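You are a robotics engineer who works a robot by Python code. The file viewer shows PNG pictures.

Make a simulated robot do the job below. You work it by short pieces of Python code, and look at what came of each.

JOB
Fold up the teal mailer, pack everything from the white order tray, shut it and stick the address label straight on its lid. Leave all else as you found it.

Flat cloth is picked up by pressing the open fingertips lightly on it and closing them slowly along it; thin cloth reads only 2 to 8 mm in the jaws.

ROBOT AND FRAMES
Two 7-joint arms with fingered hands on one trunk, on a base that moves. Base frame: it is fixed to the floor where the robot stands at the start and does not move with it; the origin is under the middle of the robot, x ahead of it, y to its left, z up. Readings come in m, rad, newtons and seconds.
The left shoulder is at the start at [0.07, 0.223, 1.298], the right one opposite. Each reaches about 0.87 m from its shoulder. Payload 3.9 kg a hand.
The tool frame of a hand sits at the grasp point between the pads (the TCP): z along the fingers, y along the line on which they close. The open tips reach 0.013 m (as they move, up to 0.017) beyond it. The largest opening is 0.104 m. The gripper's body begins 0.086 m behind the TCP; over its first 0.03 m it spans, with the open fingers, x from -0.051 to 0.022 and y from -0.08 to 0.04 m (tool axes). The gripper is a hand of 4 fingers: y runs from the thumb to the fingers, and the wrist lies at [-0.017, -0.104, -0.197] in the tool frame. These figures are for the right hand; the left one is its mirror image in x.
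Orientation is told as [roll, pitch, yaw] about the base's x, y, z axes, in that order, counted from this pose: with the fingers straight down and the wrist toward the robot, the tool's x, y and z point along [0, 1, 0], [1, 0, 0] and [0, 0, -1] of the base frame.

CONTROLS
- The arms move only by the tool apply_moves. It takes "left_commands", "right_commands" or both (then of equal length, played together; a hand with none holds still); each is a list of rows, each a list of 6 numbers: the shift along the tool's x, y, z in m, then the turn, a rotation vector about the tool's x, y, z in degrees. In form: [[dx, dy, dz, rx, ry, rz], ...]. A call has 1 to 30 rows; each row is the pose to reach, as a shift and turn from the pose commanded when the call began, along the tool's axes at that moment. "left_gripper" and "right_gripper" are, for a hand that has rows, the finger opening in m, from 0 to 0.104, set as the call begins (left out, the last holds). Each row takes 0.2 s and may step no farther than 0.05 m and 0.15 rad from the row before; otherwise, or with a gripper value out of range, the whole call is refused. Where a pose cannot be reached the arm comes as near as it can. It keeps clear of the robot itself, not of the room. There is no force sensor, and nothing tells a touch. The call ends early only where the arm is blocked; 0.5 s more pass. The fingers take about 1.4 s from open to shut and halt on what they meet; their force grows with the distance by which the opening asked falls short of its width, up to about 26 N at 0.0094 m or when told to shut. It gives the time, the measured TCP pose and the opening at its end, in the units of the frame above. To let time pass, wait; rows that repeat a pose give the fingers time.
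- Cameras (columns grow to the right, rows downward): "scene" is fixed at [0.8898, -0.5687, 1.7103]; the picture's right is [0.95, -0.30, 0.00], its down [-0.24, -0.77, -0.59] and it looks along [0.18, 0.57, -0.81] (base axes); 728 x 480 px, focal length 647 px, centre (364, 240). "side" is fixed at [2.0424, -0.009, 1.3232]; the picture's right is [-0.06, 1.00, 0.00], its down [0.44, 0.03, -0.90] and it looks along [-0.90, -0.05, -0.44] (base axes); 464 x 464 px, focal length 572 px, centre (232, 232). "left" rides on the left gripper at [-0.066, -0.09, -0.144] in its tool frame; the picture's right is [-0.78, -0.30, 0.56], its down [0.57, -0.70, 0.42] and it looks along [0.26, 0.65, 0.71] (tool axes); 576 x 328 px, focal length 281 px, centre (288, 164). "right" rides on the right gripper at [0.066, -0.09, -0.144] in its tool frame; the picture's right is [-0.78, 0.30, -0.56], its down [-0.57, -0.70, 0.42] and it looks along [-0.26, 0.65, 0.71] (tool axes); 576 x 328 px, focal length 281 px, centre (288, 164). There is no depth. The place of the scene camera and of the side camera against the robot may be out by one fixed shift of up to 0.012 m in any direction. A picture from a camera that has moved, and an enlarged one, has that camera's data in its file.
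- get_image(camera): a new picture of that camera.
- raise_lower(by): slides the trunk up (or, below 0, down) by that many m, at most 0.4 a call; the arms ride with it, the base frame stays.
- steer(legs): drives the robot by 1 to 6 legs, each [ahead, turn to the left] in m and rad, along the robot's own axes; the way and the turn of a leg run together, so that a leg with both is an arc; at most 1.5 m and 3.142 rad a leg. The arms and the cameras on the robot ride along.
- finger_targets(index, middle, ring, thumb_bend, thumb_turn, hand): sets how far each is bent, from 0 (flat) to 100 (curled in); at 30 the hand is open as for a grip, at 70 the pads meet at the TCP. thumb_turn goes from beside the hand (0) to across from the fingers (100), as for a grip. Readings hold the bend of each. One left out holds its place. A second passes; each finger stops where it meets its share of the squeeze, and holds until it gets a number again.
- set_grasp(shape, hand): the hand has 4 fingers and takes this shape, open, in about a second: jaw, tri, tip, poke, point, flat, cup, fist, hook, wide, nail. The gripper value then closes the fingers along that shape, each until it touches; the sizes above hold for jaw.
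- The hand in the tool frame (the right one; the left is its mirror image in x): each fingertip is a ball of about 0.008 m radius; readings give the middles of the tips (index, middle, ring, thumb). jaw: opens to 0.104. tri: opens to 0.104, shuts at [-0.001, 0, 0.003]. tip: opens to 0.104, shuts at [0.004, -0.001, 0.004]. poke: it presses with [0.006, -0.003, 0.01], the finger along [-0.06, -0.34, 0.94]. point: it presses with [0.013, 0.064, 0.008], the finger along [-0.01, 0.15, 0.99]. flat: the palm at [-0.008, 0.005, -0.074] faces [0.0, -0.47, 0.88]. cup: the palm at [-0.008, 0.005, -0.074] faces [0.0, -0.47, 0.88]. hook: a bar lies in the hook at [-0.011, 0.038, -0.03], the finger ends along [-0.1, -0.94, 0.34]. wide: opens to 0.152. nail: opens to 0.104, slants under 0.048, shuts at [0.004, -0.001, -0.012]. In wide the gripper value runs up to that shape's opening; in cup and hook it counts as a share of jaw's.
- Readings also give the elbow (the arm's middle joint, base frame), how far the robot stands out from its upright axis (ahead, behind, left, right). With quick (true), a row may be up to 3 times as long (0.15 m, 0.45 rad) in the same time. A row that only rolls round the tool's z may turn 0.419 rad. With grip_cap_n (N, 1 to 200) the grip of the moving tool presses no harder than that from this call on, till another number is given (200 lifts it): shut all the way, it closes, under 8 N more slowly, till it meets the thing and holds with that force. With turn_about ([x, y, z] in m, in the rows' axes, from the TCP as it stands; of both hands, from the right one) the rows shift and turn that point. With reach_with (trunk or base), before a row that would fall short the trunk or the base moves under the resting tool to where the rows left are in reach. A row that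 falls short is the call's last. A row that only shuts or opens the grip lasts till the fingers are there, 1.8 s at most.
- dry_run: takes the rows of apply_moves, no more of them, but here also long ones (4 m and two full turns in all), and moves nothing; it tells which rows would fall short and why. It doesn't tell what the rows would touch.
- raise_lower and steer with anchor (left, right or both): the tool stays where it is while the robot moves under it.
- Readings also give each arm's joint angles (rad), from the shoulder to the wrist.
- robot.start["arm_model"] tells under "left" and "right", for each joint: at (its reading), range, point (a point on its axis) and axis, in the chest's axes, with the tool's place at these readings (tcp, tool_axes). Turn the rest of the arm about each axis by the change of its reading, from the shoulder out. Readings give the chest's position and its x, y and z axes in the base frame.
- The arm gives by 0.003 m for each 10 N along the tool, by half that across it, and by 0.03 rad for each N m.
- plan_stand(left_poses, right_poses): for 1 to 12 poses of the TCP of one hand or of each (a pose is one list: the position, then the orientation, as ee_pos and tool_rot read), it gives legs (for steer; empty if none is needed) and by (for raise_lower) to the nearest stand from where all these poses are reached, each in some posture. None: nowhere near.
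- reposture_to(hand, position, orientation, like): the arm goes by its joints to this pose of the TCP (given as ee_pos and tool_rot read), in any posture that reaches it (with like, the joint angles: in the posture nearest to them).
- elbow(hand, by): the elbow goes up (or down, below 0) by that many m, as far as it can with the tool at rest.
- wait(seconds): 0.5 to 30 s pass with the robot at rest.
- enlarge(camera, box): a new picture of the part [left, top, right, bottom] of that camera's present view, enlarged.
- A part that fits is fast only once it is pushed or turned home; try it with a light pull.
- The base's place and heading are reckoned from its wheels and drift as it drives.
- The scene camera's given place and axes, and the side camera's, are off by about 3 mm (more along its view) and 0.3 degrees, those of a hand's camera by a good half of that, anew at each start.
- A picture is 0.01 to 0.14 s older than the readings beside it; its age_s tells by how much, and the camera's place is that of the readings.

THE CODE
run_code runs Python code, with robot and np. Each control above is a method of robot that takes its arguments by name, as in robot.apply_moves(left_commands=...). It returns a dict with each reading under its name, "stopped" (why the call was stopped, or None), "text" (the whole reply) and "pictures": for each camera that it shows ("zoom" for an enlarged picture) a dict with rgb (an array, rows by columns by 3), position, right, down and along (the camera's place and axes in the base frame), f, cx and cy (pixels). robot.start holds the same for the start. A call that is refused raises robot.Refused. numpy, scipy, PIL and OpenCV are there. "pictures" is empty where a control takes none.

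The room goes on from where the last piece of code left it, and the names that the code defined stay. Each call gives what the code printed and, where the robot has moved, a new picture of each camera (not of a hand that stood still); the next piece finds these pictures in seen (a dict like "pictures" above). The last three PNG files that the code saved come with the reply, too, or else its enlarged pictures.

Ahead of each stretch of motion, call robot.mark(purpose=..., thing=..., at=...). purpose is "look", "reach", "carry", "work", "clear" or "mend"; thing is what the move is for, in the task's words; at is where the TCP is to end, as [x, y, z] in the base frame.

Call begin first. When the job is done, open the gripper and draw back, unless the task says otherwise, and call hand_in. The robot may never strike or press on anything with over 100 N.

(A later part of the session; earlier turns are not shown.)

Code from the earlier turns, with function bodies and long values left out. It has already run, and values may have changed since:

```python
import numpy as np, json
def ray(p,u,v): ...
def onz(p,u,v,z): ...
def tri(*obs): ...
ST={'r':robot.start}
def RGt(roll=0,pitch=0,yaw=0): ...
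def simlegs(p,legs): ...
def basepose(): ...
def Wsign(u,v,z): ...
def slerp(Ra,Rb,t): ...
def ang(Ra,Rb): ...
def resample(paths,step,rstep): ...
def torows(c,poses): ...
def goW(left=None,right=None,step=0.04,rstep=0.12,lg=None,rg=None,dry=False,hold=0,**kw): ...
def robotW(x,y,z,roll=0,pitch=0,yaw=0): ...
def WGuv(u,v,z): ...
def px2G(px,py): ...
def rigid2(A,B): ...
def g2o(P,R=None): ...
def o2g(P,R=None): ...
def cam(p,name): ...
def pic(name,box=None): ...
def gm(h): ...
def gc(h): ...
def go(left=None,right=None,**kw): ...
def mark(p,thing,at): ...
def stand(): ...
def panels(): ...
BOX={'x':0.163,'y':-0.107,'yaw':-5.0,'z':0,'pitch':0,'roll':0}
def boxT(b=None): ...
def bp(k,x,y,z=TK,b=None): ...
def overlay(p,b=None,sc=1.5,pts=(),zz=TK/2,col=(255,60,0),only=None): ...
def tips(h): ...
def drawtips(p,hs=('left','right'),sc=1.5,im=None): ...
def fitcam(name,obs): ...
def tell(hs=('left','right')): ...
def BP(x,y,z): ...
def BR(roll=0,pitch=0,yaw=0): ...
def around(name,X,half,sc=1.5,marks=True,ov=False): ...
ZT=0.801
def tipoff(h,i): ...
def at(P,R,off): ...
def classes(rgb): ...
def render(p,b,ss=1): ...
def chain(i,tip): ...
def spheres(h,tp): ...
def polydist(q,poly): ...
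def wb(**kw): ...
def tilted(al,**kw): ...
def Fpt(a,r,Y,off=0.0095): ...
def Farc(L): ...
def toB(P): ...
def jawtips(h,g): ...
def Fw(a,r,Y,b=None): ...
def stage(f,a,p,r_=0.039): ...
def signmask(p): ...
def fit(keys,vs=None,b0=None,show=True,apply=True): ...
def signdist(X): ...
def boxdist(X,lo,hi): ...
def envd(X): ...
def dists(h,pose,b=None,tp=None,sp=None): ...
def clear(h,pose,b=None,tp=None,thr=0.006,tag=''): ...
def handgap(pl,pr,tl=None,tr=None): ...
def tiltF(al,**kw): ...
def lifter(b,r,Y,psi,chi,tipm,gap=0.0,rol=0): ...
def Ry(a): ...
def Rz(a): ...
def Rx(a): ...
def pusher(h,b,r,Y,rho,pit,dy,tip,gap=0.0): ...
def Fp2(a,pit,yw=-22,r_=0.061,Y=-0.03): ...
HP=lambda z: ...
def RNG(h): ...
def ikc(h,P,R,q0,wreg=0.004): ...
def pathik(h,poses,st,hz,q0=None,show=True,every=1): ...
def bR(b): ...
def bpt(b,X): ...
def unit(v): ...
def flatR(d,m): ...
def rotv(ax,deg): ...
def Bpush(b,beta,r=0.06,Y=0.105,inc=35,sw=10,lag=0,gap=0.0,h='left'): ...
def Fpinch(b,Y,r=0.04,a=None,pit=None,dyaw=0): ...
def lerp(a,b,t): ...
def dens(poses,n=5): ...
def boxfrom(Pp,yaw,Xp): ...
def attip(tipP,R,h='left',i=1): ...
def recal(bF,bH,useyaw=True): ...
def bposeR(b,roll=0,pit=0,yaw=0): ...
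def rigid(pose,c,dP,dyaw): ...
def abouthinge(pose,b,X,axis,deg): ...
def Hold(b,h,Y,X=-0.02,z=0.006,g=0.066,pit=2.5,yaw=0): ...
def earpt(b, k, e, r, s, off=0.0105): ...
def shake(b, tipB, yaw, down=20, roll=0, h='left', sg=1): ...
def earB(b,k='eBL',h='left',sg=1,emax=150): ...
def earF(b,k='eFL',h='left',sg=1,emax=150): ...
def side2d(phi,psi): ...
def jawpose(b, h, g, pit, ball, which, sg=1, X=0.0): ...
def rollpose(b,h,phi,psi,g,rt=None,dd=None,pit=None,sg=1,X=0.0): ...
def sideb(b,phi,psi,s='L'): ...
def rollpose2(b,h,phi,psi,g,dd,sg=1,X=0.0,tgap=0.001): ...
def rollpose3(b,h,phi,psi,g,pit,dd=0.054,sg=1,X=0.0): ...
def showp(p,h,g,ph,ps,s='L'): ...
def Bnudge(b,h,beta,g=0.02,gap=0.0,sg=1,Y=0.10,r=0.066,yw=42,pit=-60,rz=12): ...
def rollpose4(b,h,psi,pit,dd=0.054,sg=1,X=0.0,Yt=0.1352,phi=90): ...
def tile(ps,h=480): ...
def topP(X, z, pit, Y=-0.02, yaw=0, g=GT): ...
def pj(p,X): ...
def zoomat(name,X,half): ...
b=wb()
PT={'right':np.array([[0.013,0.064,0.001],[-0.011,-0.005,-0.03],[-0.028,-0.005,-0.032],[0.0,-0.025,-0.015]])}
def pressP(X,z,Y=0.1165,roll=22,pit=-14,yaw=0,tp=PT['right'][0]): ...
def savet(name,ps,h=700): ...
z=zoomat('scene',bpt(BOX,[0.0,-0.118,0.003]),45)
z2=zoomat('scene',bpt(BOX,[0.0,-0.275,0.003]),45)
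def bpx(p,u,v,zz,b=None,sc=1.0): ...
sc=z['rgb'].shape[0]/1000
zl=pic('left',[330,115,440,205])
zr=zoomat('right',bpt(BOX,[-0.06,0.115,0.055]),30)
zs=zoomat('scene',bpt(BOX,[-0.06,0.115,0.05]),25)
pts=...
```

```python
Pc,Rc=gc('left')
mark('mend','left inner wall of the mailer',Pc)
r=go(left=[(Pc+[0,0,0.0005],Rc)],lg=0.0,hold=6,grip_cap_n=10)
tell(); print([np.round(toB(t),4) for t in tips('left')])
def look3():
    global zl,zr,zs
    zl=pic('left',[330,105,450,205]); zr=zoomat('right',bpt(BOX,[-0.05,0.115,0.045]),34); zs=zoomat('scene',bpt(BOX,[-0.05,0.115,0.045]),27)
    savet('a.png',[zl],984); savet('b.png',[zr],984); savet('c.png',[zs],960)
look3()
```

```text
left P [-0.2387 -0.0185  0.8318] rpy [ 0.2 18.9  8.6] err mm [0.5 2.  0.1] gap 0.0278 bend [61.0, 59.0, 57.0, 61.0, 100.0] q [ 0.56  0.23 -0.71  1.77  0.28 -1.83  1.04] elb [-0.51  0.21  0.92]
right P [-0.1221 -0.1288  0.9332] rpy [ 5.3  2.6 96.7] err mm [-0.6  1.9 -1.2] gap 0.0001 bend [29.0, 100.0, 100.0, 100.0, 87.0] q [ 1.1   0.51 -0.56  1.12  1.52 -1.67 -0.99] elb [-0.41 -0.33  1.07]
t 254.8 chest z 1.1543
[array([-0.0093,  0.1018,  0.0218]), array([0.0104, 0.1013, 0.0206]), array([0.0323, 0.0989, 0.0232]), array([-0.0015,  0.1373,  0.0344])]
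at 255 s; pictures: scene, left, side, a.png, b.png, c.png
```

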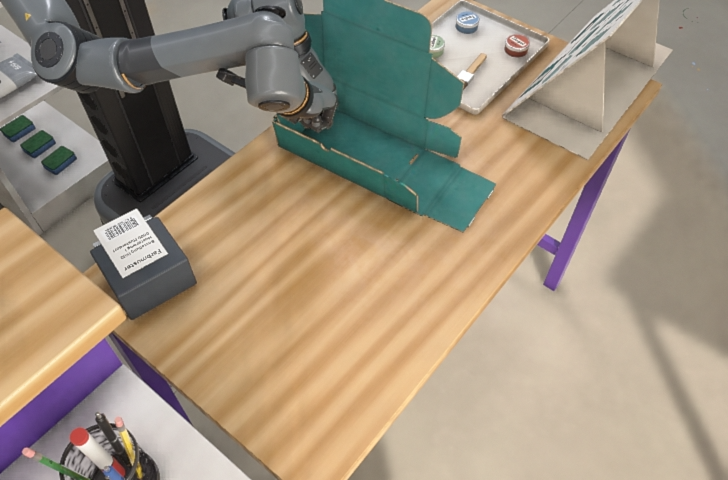

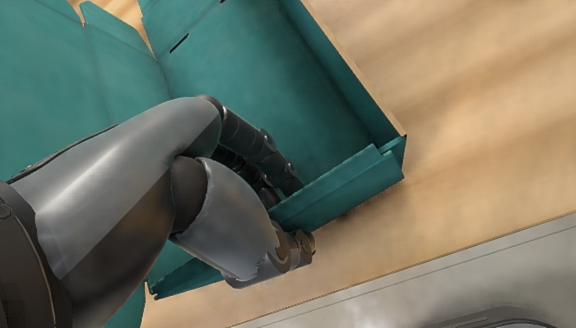

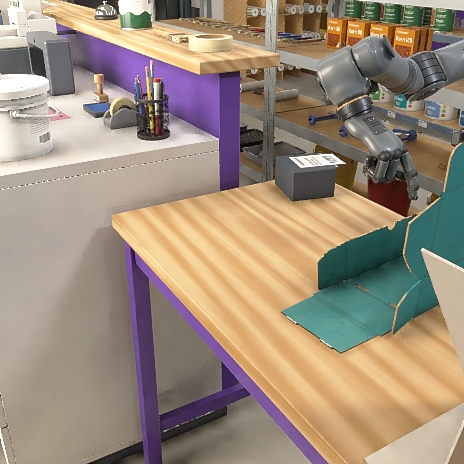

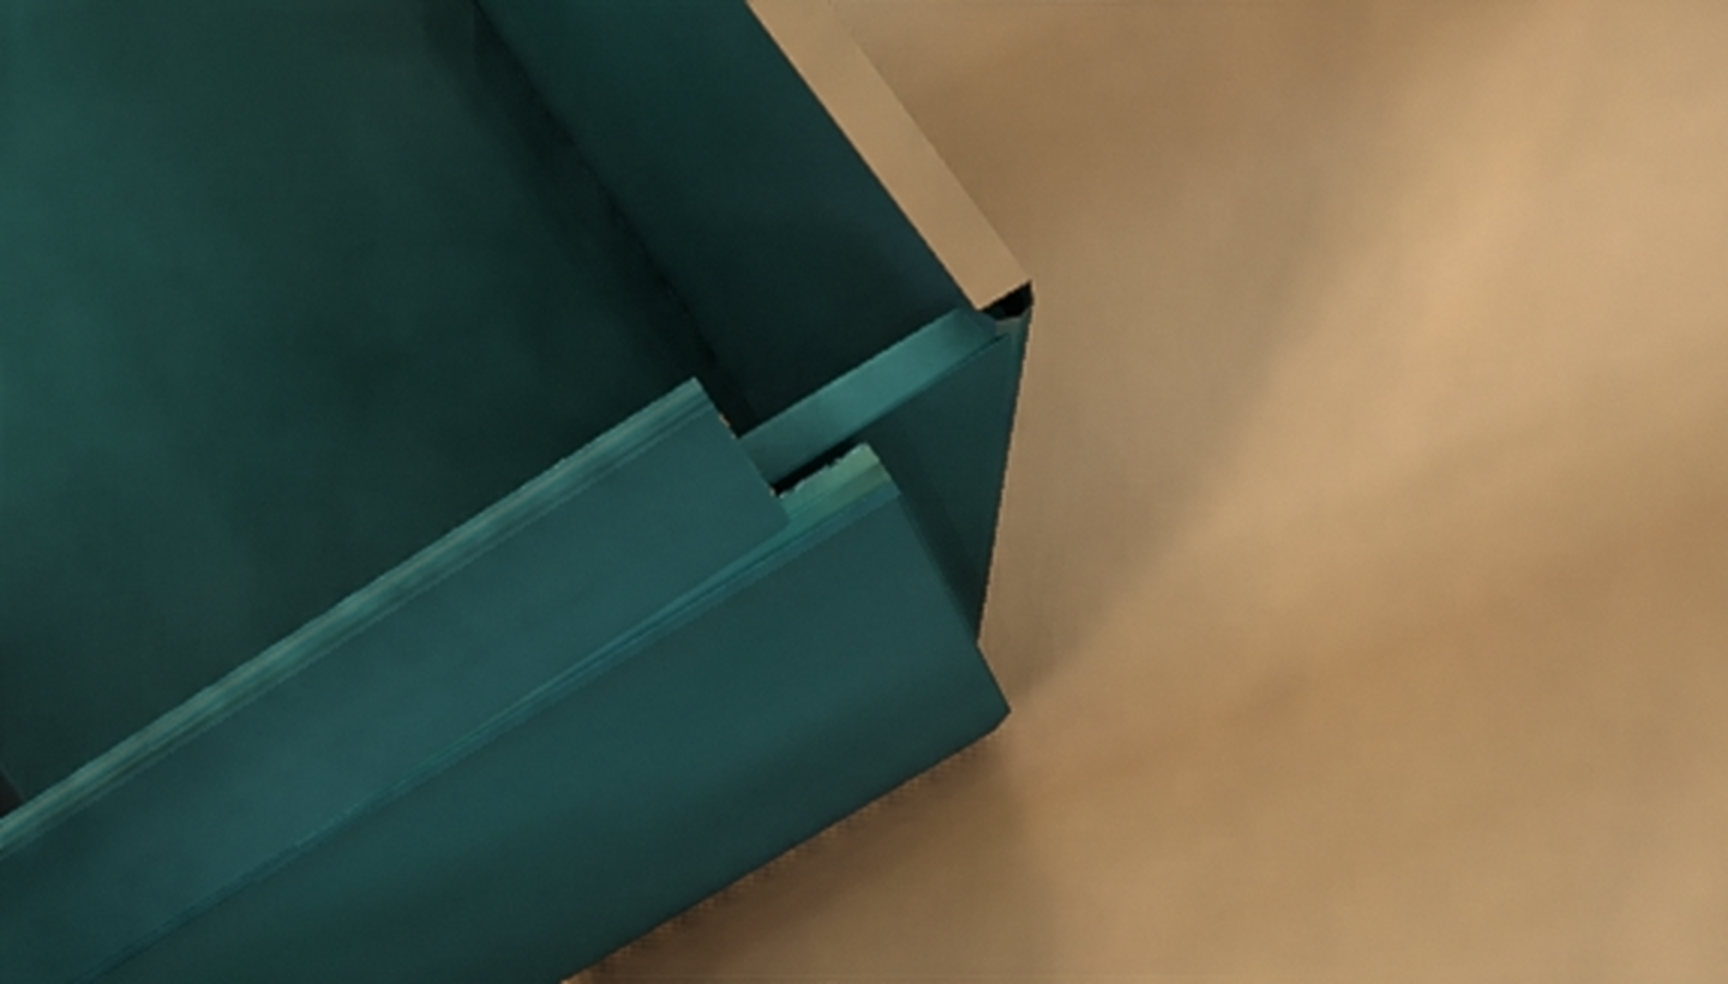

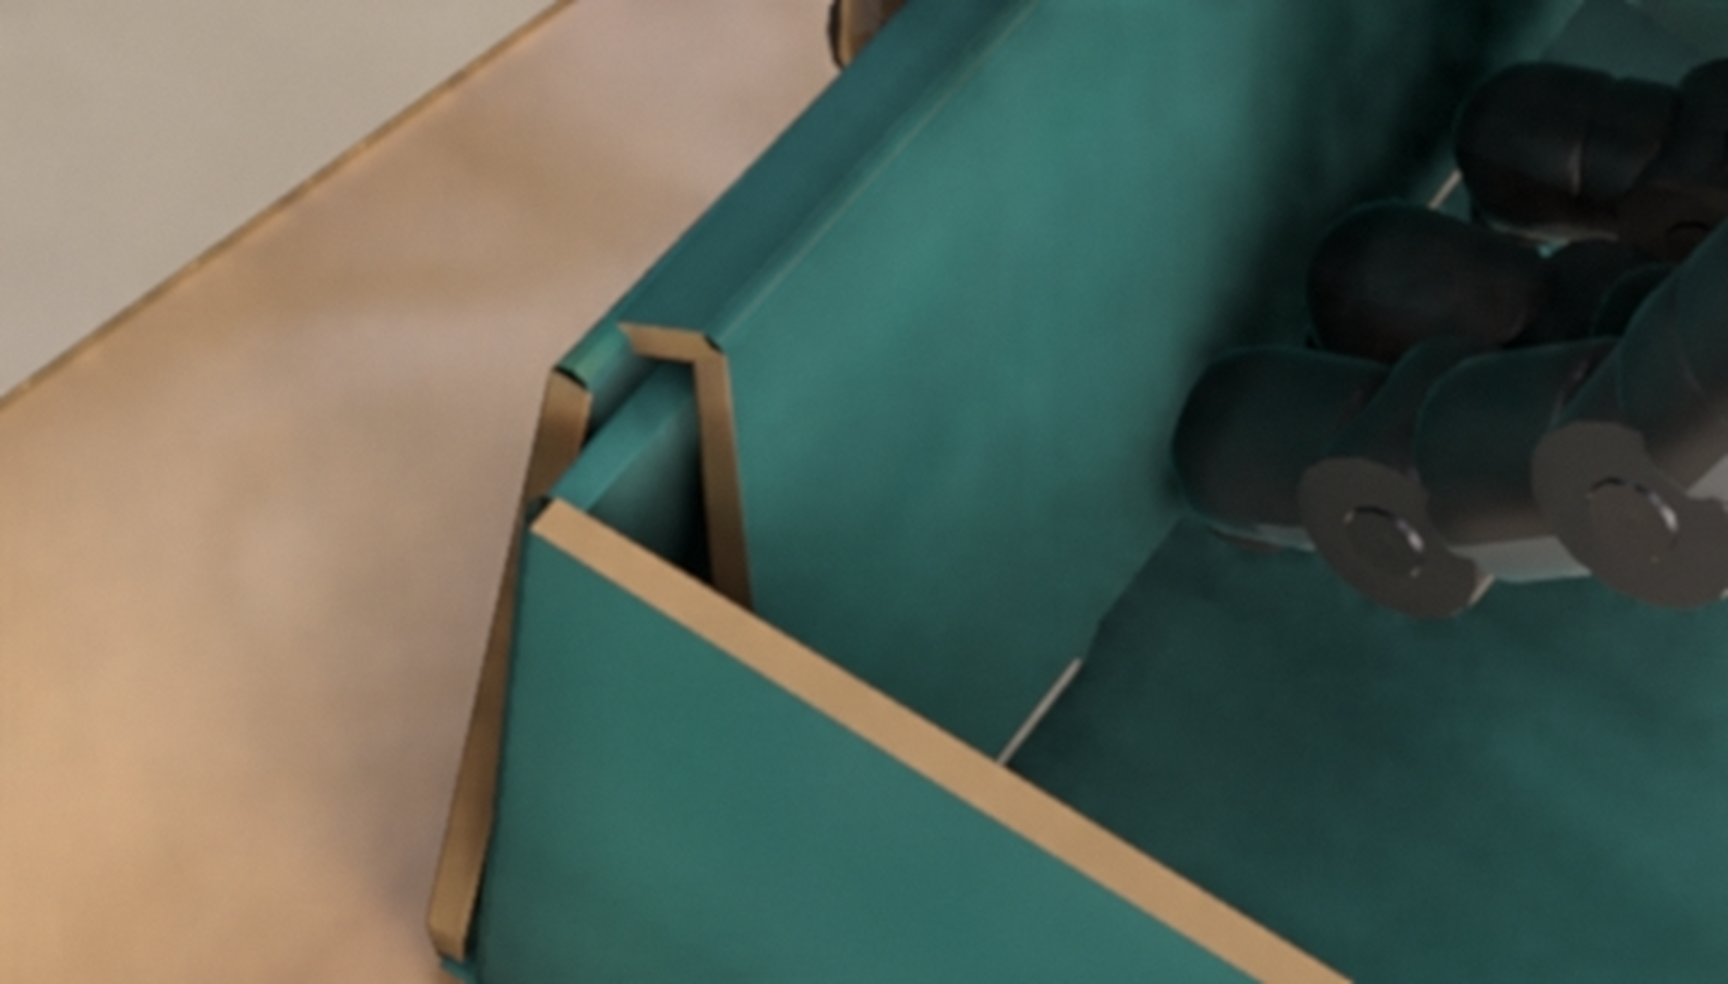

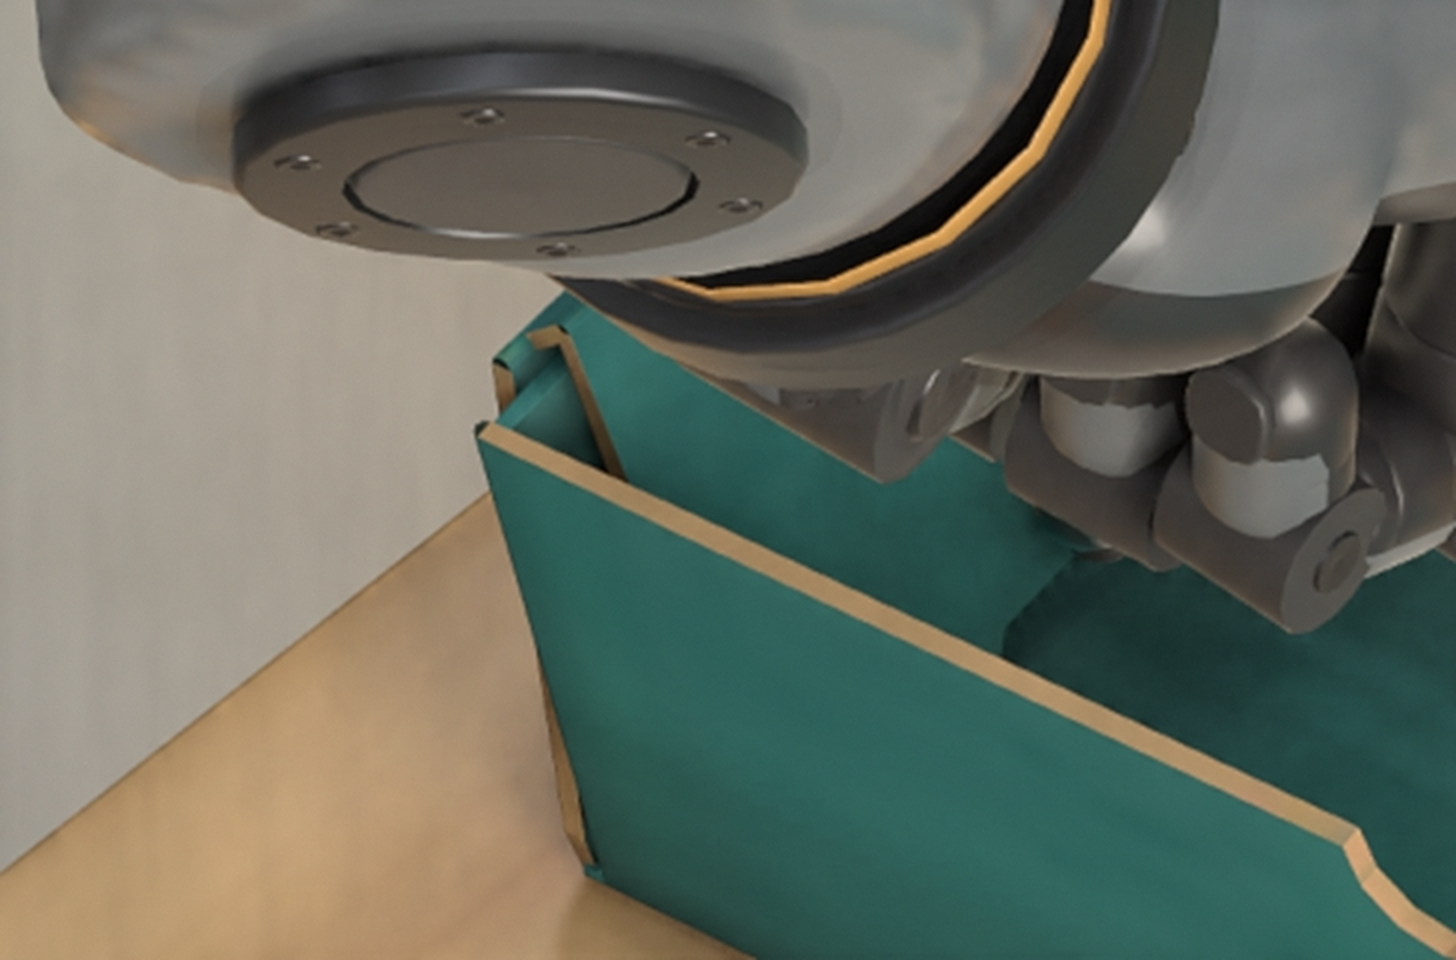

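```python
def onX(p,u,v,X,b=None):
    b=b or BOX; o,d=ray(p,u,v); oB=bR(b).T@(o-bpt(b,[0,0,0])); dB=bR(b).T@d
    return np.round(oB+dB*(X-oB[0])/dB[0],4)
pts=dict(Fout=((1030,281),(530,526),(477,437)),Fin=((977,311),(555,498),(488,423)),Oout=((900,498),(553,372),(494,364)),Oin=((865,443),(591,396),(509,368)),Sout=((787,522),(618,323),(527,335)),Sin=((712,400),(703,332),(557,326)),Itop=((695,377),(725,352),(569,334)),Obot=((1010,711),(429,925),(566,831)))
for k,(a,b_,c) in pts.items():
    X1,e1=tri((zl,a[0]/3,a[1]/3),(zr,b_[0]/3,b_[1]/3)); X2,e2=tri((zl,a[0]/3,a[1]/3),(zs,c[0]/2,c[1]/2))
    print(k,np.round(toB(X1),4),round(e1,4),'|',np.round(toB(X2),4),round(e2,4))
for X in (-0.0263,-0.025):
  print('white',onX(zr,1078/3,660/3,X),'tabroot',onX(zr,1100/3,622/3,X+0.004))
print(toB(zr['position']),toB(zl['position']))
# R-end heights by both fixed cameras
s1=zoomat('scene',bpt(BOX,[-0.073,-0.15,0.05]),30); s2=zoomat('side',bpt(BOX,[-0.073,-0.15,0.05]),39)
savet('a.png',[s1],960); savet('b.png',[s2],928)
savet('c.png',[pic('left',[120,230,260,320])],984)
```

```text
Fout [-0.0822  0.1239  0.0717] 0.0009 | [-0.0815  0.1237  0.0724] 0.0016
Fin [-0.0798  0.1238  0.0718] 0.0008 | [-0.0792  0.1237  0.0726] 0.0014
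Oout [-0.0727  0.1288  0.0716] 0.001 | [-0.072   0.1287  0.0726] 0.0017
Oin [-0.0729  0.1261  0.072 ] 0.0009 | [-0.0722  0.1262  0.0735] 0.0015
Sout [-0.0684  0.1275  0.073 ] 0.0009 | [-0.0677  0.1274  0.0739] 0.0016
Sin [-0.0687  0.1225  0.0775] 0.0008 | [-0.0681  0.1223  0.078 ] 0.0015
Itop [-0.0687  0.121   0.0768] 0.0008 | [-0.068   0.1209  0.0775] 0.0015
Obot [-0.0727  0.1287  0.0015] 0.0011 | [-0.0721  0.1288  0.0038] 0.0017
white [-0.0263  0.1034  0.0044] tabroot [-0.0223  0.1038  0.0046]
white [-0.025   0.1036  0.0024] tabroot [-0.021   0.104   0.0026]
[-0.2082  0.0687  0.285 ] [-0.0697  0.1576  0.1957]
at 255 s; pictures: a.png, b.png, c.png
```

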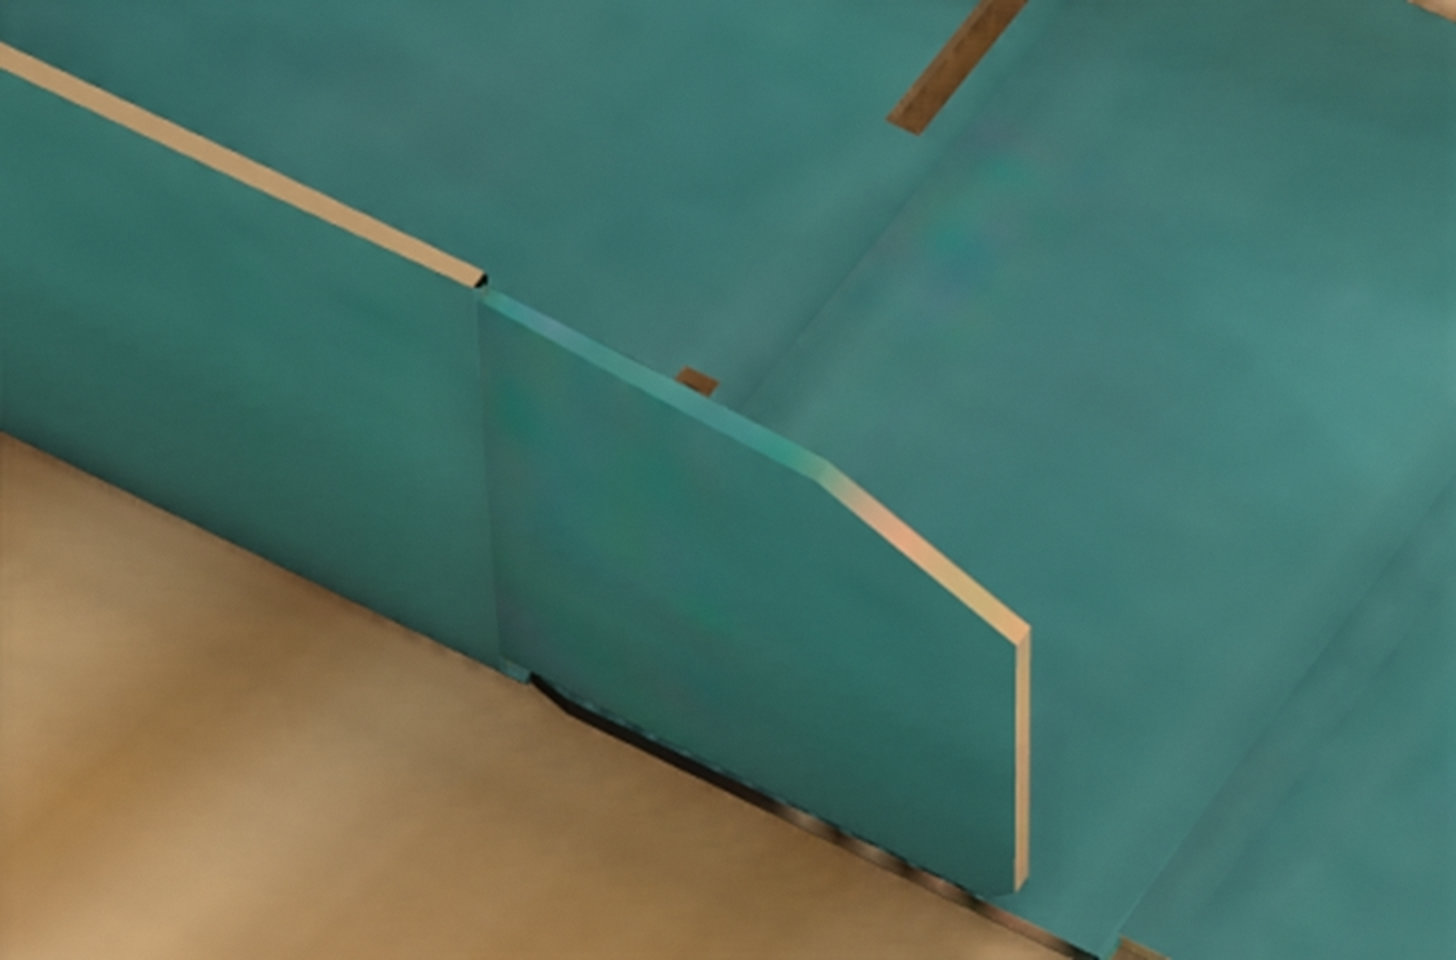

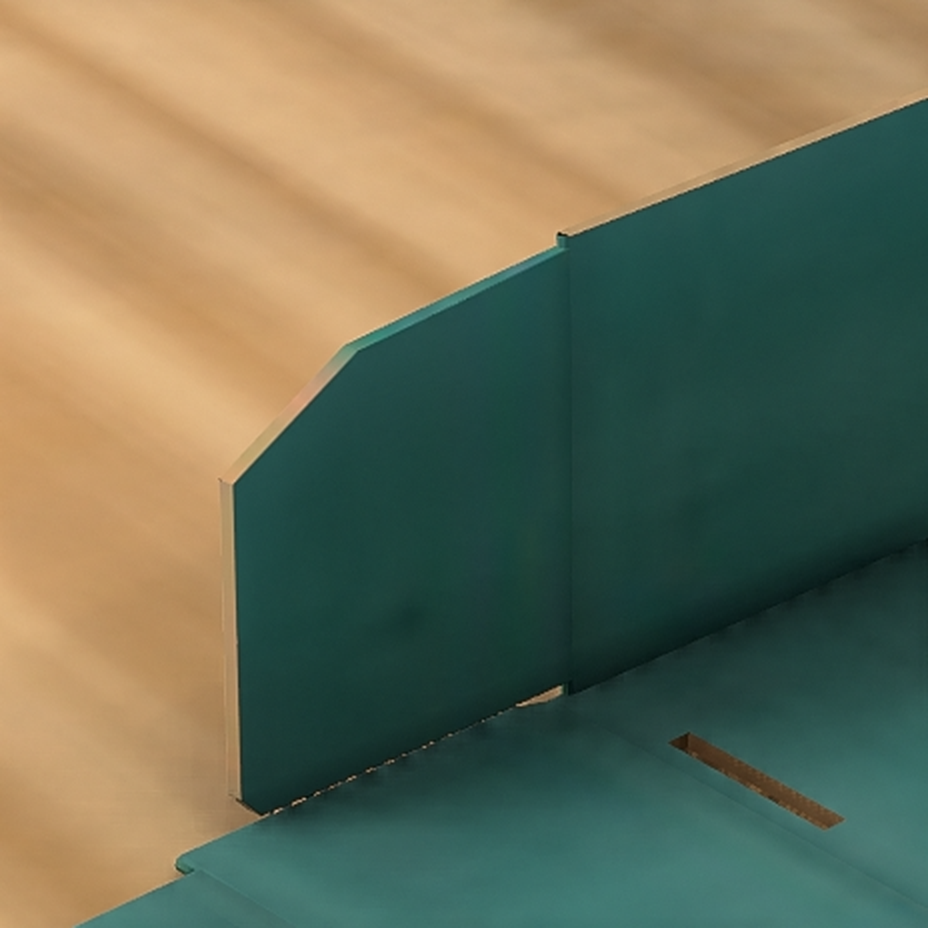

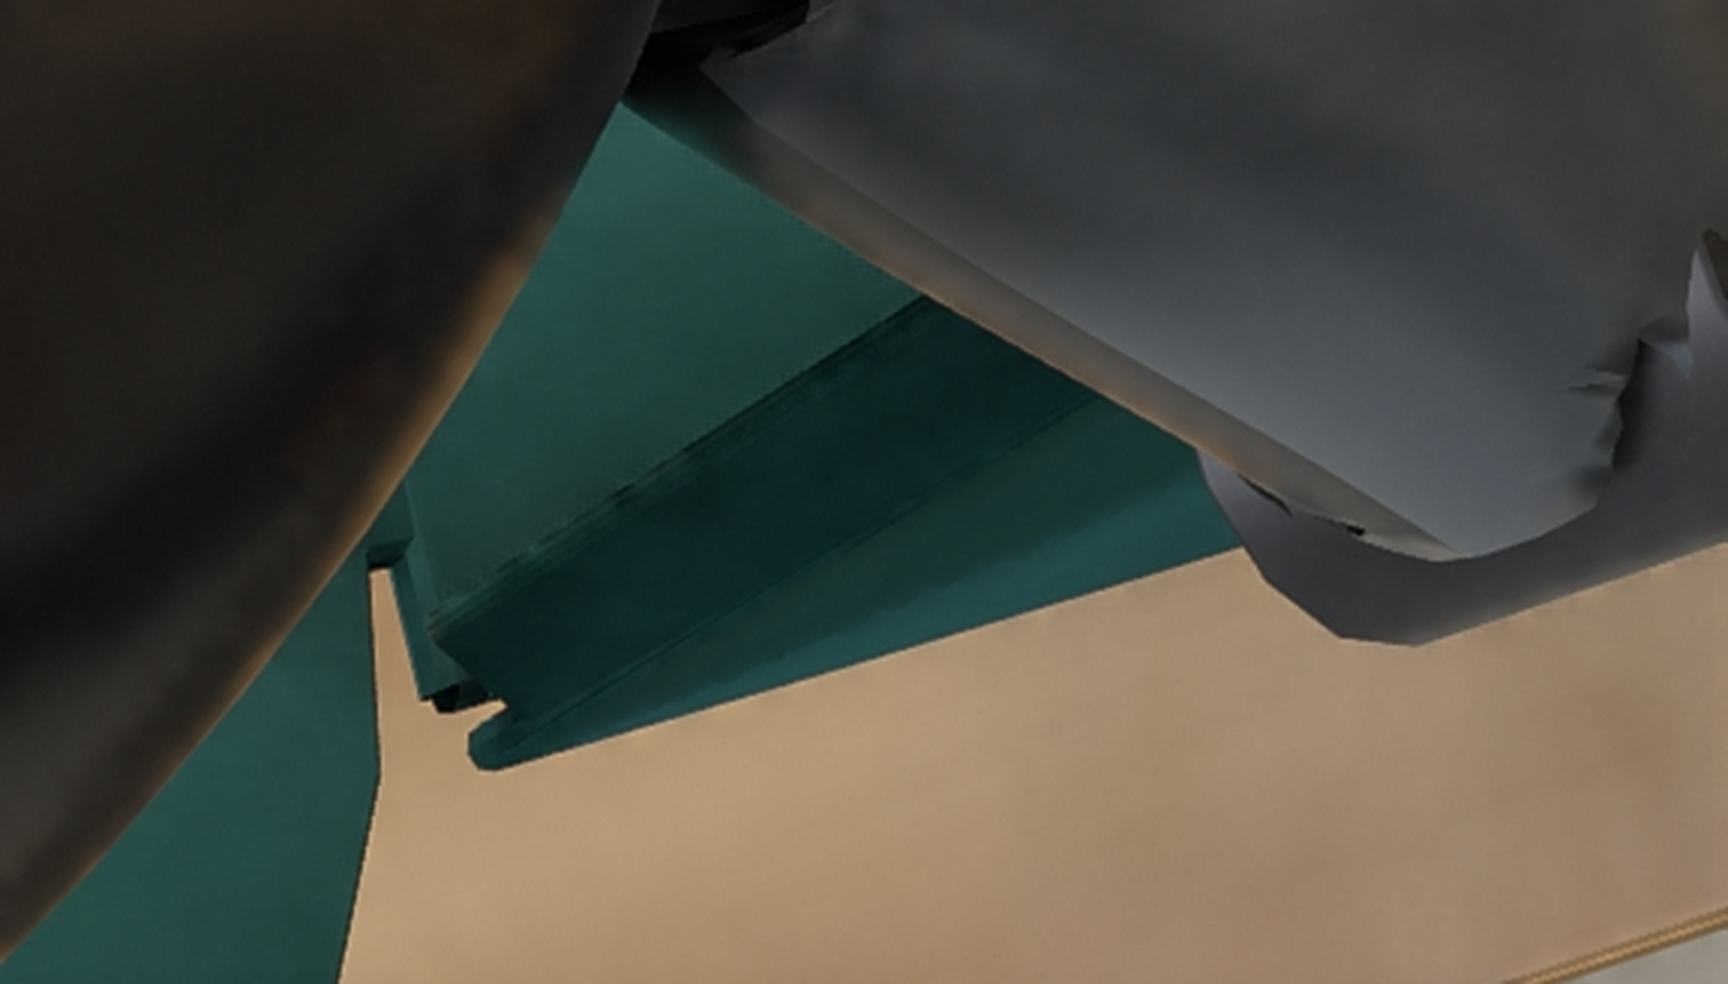

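```python
for k,(a,c) in dict(Fout=((474,286),(557,234)),Fin=((483,273),(569,237)),slot1=((688,366),(845,819)),slot2=((719,382),(826,829)),earTop=((815,480),(345,346)),earTopIn=((826,462),(357,351)),earTip=((1016,644),(219,480)),earBot=((1015,892),(227,796)),oc=((1118,938),(192,872))).items():
    X,e=tri((s1,a[0]/2,a[1]/2),(s2,c[0]/2,c[1]/2)); print(k,np.round(toB(X),4),round(e,4))
```

```text
Fout [-0.0842 -0.1225  0.0759] 0.0002
Fin [-0.0821 -0.1223  0.0761] 0.0001
slot1 [-0.0245 -0.117   0.0035] 0.0
slot2 [-0.0245 -0.1211  0.0033] 0.0001
earTop [-0.0843 -0.1655  0.0707] 0.0
earTopIn [-0.0818 -0.1655  0.0711] 0.0001
earTip [-0.0829 -0.1905  0.0578] 0.0001
earBot [-0.0766 -0.1903  0.0085] 0.0001
oc [-0.0717 -0.2013  0.0023] 0.0002
at 255 s; pictures: none, as the robot has not moved
```

```python
b0=dict(BOX); b0.update(F=83,B=85,sL=48,iL=119); b0['x']-=0.005
fit(['x','y','yaw','F','B','lid','tuck','eBR'],b0=b0)
s1=zoomat('scene',bpt(BOX,[0.073,-0.15,0.05]),30); s2=zoomat('side',bpt(BOX,[0.073,-0.15,0.05]),39)
savet('a.png',[s1],960); savet('b.png',[s2],928)
```

```text
fit {'x': -0.1213, 'y': -0.0041, 'yaw': 96.006, 'F': 86.2984, 'B': 85.0386, 'lid': 3.9812, 'tuck': -0.3629, 'eBR': -4.5648} cost 2630 -> 1917
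at 255 s; pictures: a.png, b.png
```

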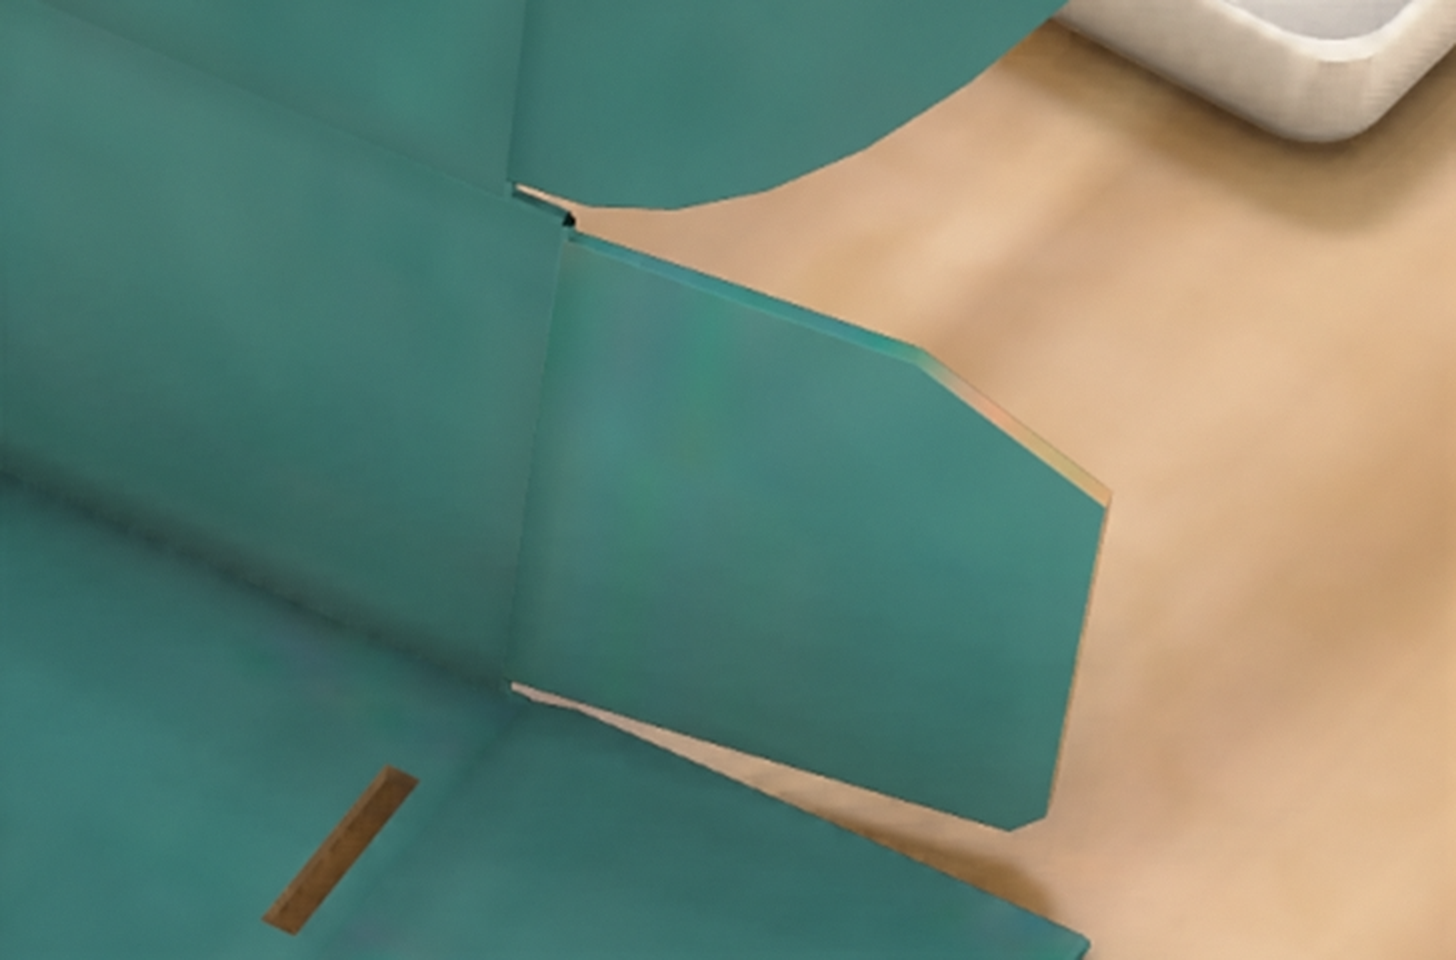

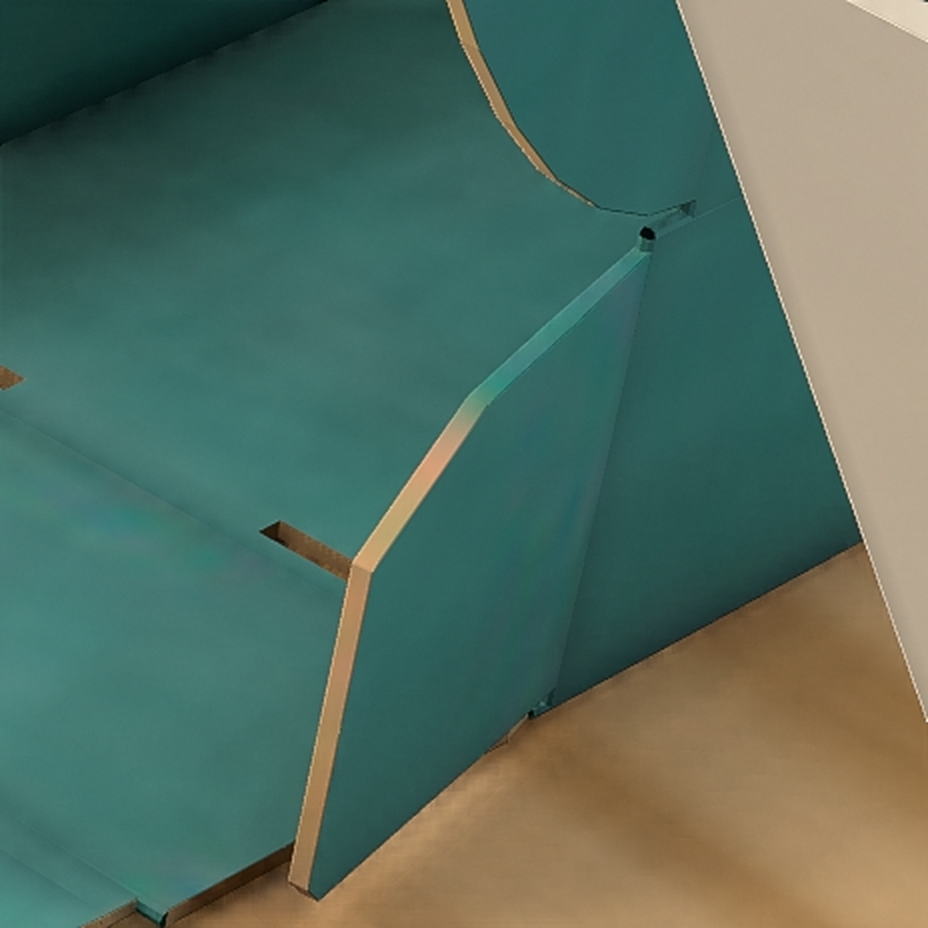

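```python
o={}
for k,(a,c) in dict(tipTopIn=((1105,507),(352,566)),tipTopOut=((1111,492),(371,573)),tipBotIn=((1047,816),(289,882)),Btop=((569,218),(647,234)),Bbot=((512,686),(553,693)),slot=((262,919),(277,520)),slot2=((295,935),(258,531))).items():
    X,e=tri((s1,a[0]/2,a[1]/2),(s2,c[0]/2,c[1]/2)); o[k]=toB(X); print(k,np.round(toB(X),4),round(e,4))
d=o['tipTopIn']-o['tipBotIn']; print(90-np.degrees(np.arctan2(d[0],d[2])))
d=o['Btop']-o['Bbot']; print(90-np.degrees(np.arctan2(d[0],d[2])))
```

```text
tipTopIn [ 0.086  -0.1916  0.0579] 0.0
tipTopOut [ 0.0885 -0.1911  0.0579] 0.0
tipBotIn [ 0.0836 -0.1915  0.0087] 0.0001
Btop [ 0.0757 -0.1246  0.0772] 0.0
Bbot [ 0.0727 -0.1244  0.0039] 0.0008
slot [ 0.0226 -0.1191  0.0036] 0.0001
slot2 [ 0.0227 -0.1235  0.0035] 0.0
87.28870691974828
87.66904111403086
at 255 s; pictures: none, as the robot has not moved
```

```python
BOX['F']=83; BOX['B']=87.4
b=dict(BOX)
tpR=np.array([0.0127,0.0635,-0.0005])
pp=lambda X,z,Y=0.116,roll=22,pit=-14: pressP(X,z,Y,roll,pit,0,tpR)
print('now',np.round(toB(tips('right')[0]),4))
path=[pp(-0.098,0.098,0.085,10,-4),pp(-0.098,0.060,0.100,14,0),pp(-0.081,0.060,0.100,14,0),pp(-0.092,0.095,0.108,18,-8),pp(-0.053,0.098,0.116),pp(-0.053,0.076,0.116)]
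for p in path:
    print(np.round(p[0],3),handgap(gm('left'),p),end=' '); clear('right',p,b,thr=0.003)
_=pathik('right',dens([gc('right')]+path,2),stand(),ST['r']['chest position'][2],every=2)
```

```text
now [-0.0609  0.0273  0.1308]
[-0.177 -0.172  0.892] (0.067, 'palm', 'idx2')  right 
[-0.192 -0.174  0.857] (0.072, 'idx1', 'idx2')  right 
[-0.193 -0.157  0.857] (0.056, 'idx1', 'idx2')  right F/idx2:-9 F/idx3:-9 F/idxT:-8
[-0.203 -0.168  0.883] (0.065, 'palm', 'idx2')  right 
[-0.219 -0.13   0.88 ] (0.031, 'th1', 'idxT')  right 
[-0.219 -0.13   0.858] (0.034, 'th1', 'idxT')  right eFL/idx3:2 eFL/idxT:-4 oL/idx3:1 oL/idxT:-4 sL/idx2:0 sL/idx3:-7 sL/idxT:-4 iL/idx2:-1 iL/idx3:-8 iL/idxT:-7
r 0 [-0.122 -0.131  0.934] e 0.0000 q [ 1.12  0.56 -0.63  1.12  1.61 -1.62 -1.  ] mg 0.38(6) elb [-0.41 -0.34  1.08] wr [-0.08 -0.22  1.13]
r 2 [-0.177 -0.172  0.892] e 0.0000 q [ 0.9   0.72 -0.59  1.35  1.76 -1.59 -0.98] mg 0.42(6) elb [-0.45 -0.4   1.05] wr [-0.12 -0.28  1.07]
r 4 [-0.192 -0.174  0.857] e 0.0000 q [ 0.91  0.72 -0.7   1.33  1.75 -1.58 -0.97] mg 0.43(6) elb [-0.45 -0.4   1.05] wr [-0.12 -0.27  1.04]
r 6 [-0.193 -0.157  0.857] e 0.0000 q [ 0.93  0.71 -0.74  1.34  1.77 -1.54 -0.94] mg 0.46(6) elb [-0.44 -0.39  1.05] wr [-0.12 -0.25  1.04]
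r 8 [-0.203 -0.168  0.883] e 0.0000 q [ 0.91  0.77 -0.68  1.33  1.93 -1.58 -0.94] mg 0.43(6) elb [-0.45 -0.41  1.06] wr [-0.12 -0.29  1.05]
r 10 [-0.219 -0.13   0.88 ] e 0.0000 q [ 0.88  0.73 -0.68  1.34  2.   -1.52 -0.89] mg 0.49(6) elb [-0.45 -0.4   1.04] wr [-0.13 -0.27  1.03]
r 12 [-0.219 -0.13   0.858] e 0.0000 q [ 0.87  0.71 -0.71  1.3   1.99 -1.5  -0.93] mg 0.50(6) elb [-0.45 -0.4   1.04] wr [-0.13 -0.27  1.  ]
at 255 s; pictures: none, as the robot has not moved
```

```python
mark('mend','front wall of the mailer',path[2][0])
r=go(right=path[:2],step=0.025)
r=go(right=[path[2]],step=0.006)
Pc,Rc=gc('left')
mark('work','left inner wall of the mailer',Pc)
r=go(left=[(Pc,Rc)],lg=0.0,hold=3,grip_cap_n=200)
tell(); print([np.round(toB(t),4) for t in tips('left')],np.round(toB(tips('right')[0]),4))
def look3(half=34):
    global zl,zr,zs
    zl=pic('left',[330,105,450,205]); zr=zoomat('right',bpt(BOX,[-0.06,0.115,0.055]),half); zs=zoomat('scene',bpt(BOX,[-0.05,0.115,0.045]),27)
    savet('a.png',[zl],984); savet('b.png',[zr],984); savet('c.png',[zs],960)
look3()
```

```text
left P [-0.2377 -0.017   0.8313] rpy [ 0.3 18.9  8.8] err mm [ 1.4  3.6 -0.4] gap 0.0147 bend [67.0, 67.0, 66.0, 66.0, 100.0] q [ 0.56  0.23 -0.71  1.78  0.29 -1.83  1.04] elb [-0.51  0.21  0.92]
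right P [-0.1923 -0.1591  0.8579] rpy [14.2  0.3 95.9] err mm [ 1.2 -2.1  0.5] gap 0.0959 bend [30.0, 100.0, 100.0, 100.0, 87.0] q [ 0.85  0.6  -0.55  1.33  1.6  -1.67 -0.92] elb [-0.45 -0.37  1.02]
t 258.8 chest z 1.1532
[array([-0.0068,  0.1061,  0.0229]), array([0.0107, 0.1044, 0.024 ]), array([0.0309, 0.1055, 0.0262]), array([0.0001, 0.1277, 0.0328])] [-0.0849  0.0987  0.0593]
at 259 s; pictures: scene, right, left, side, a.png, b.png, c.png
```

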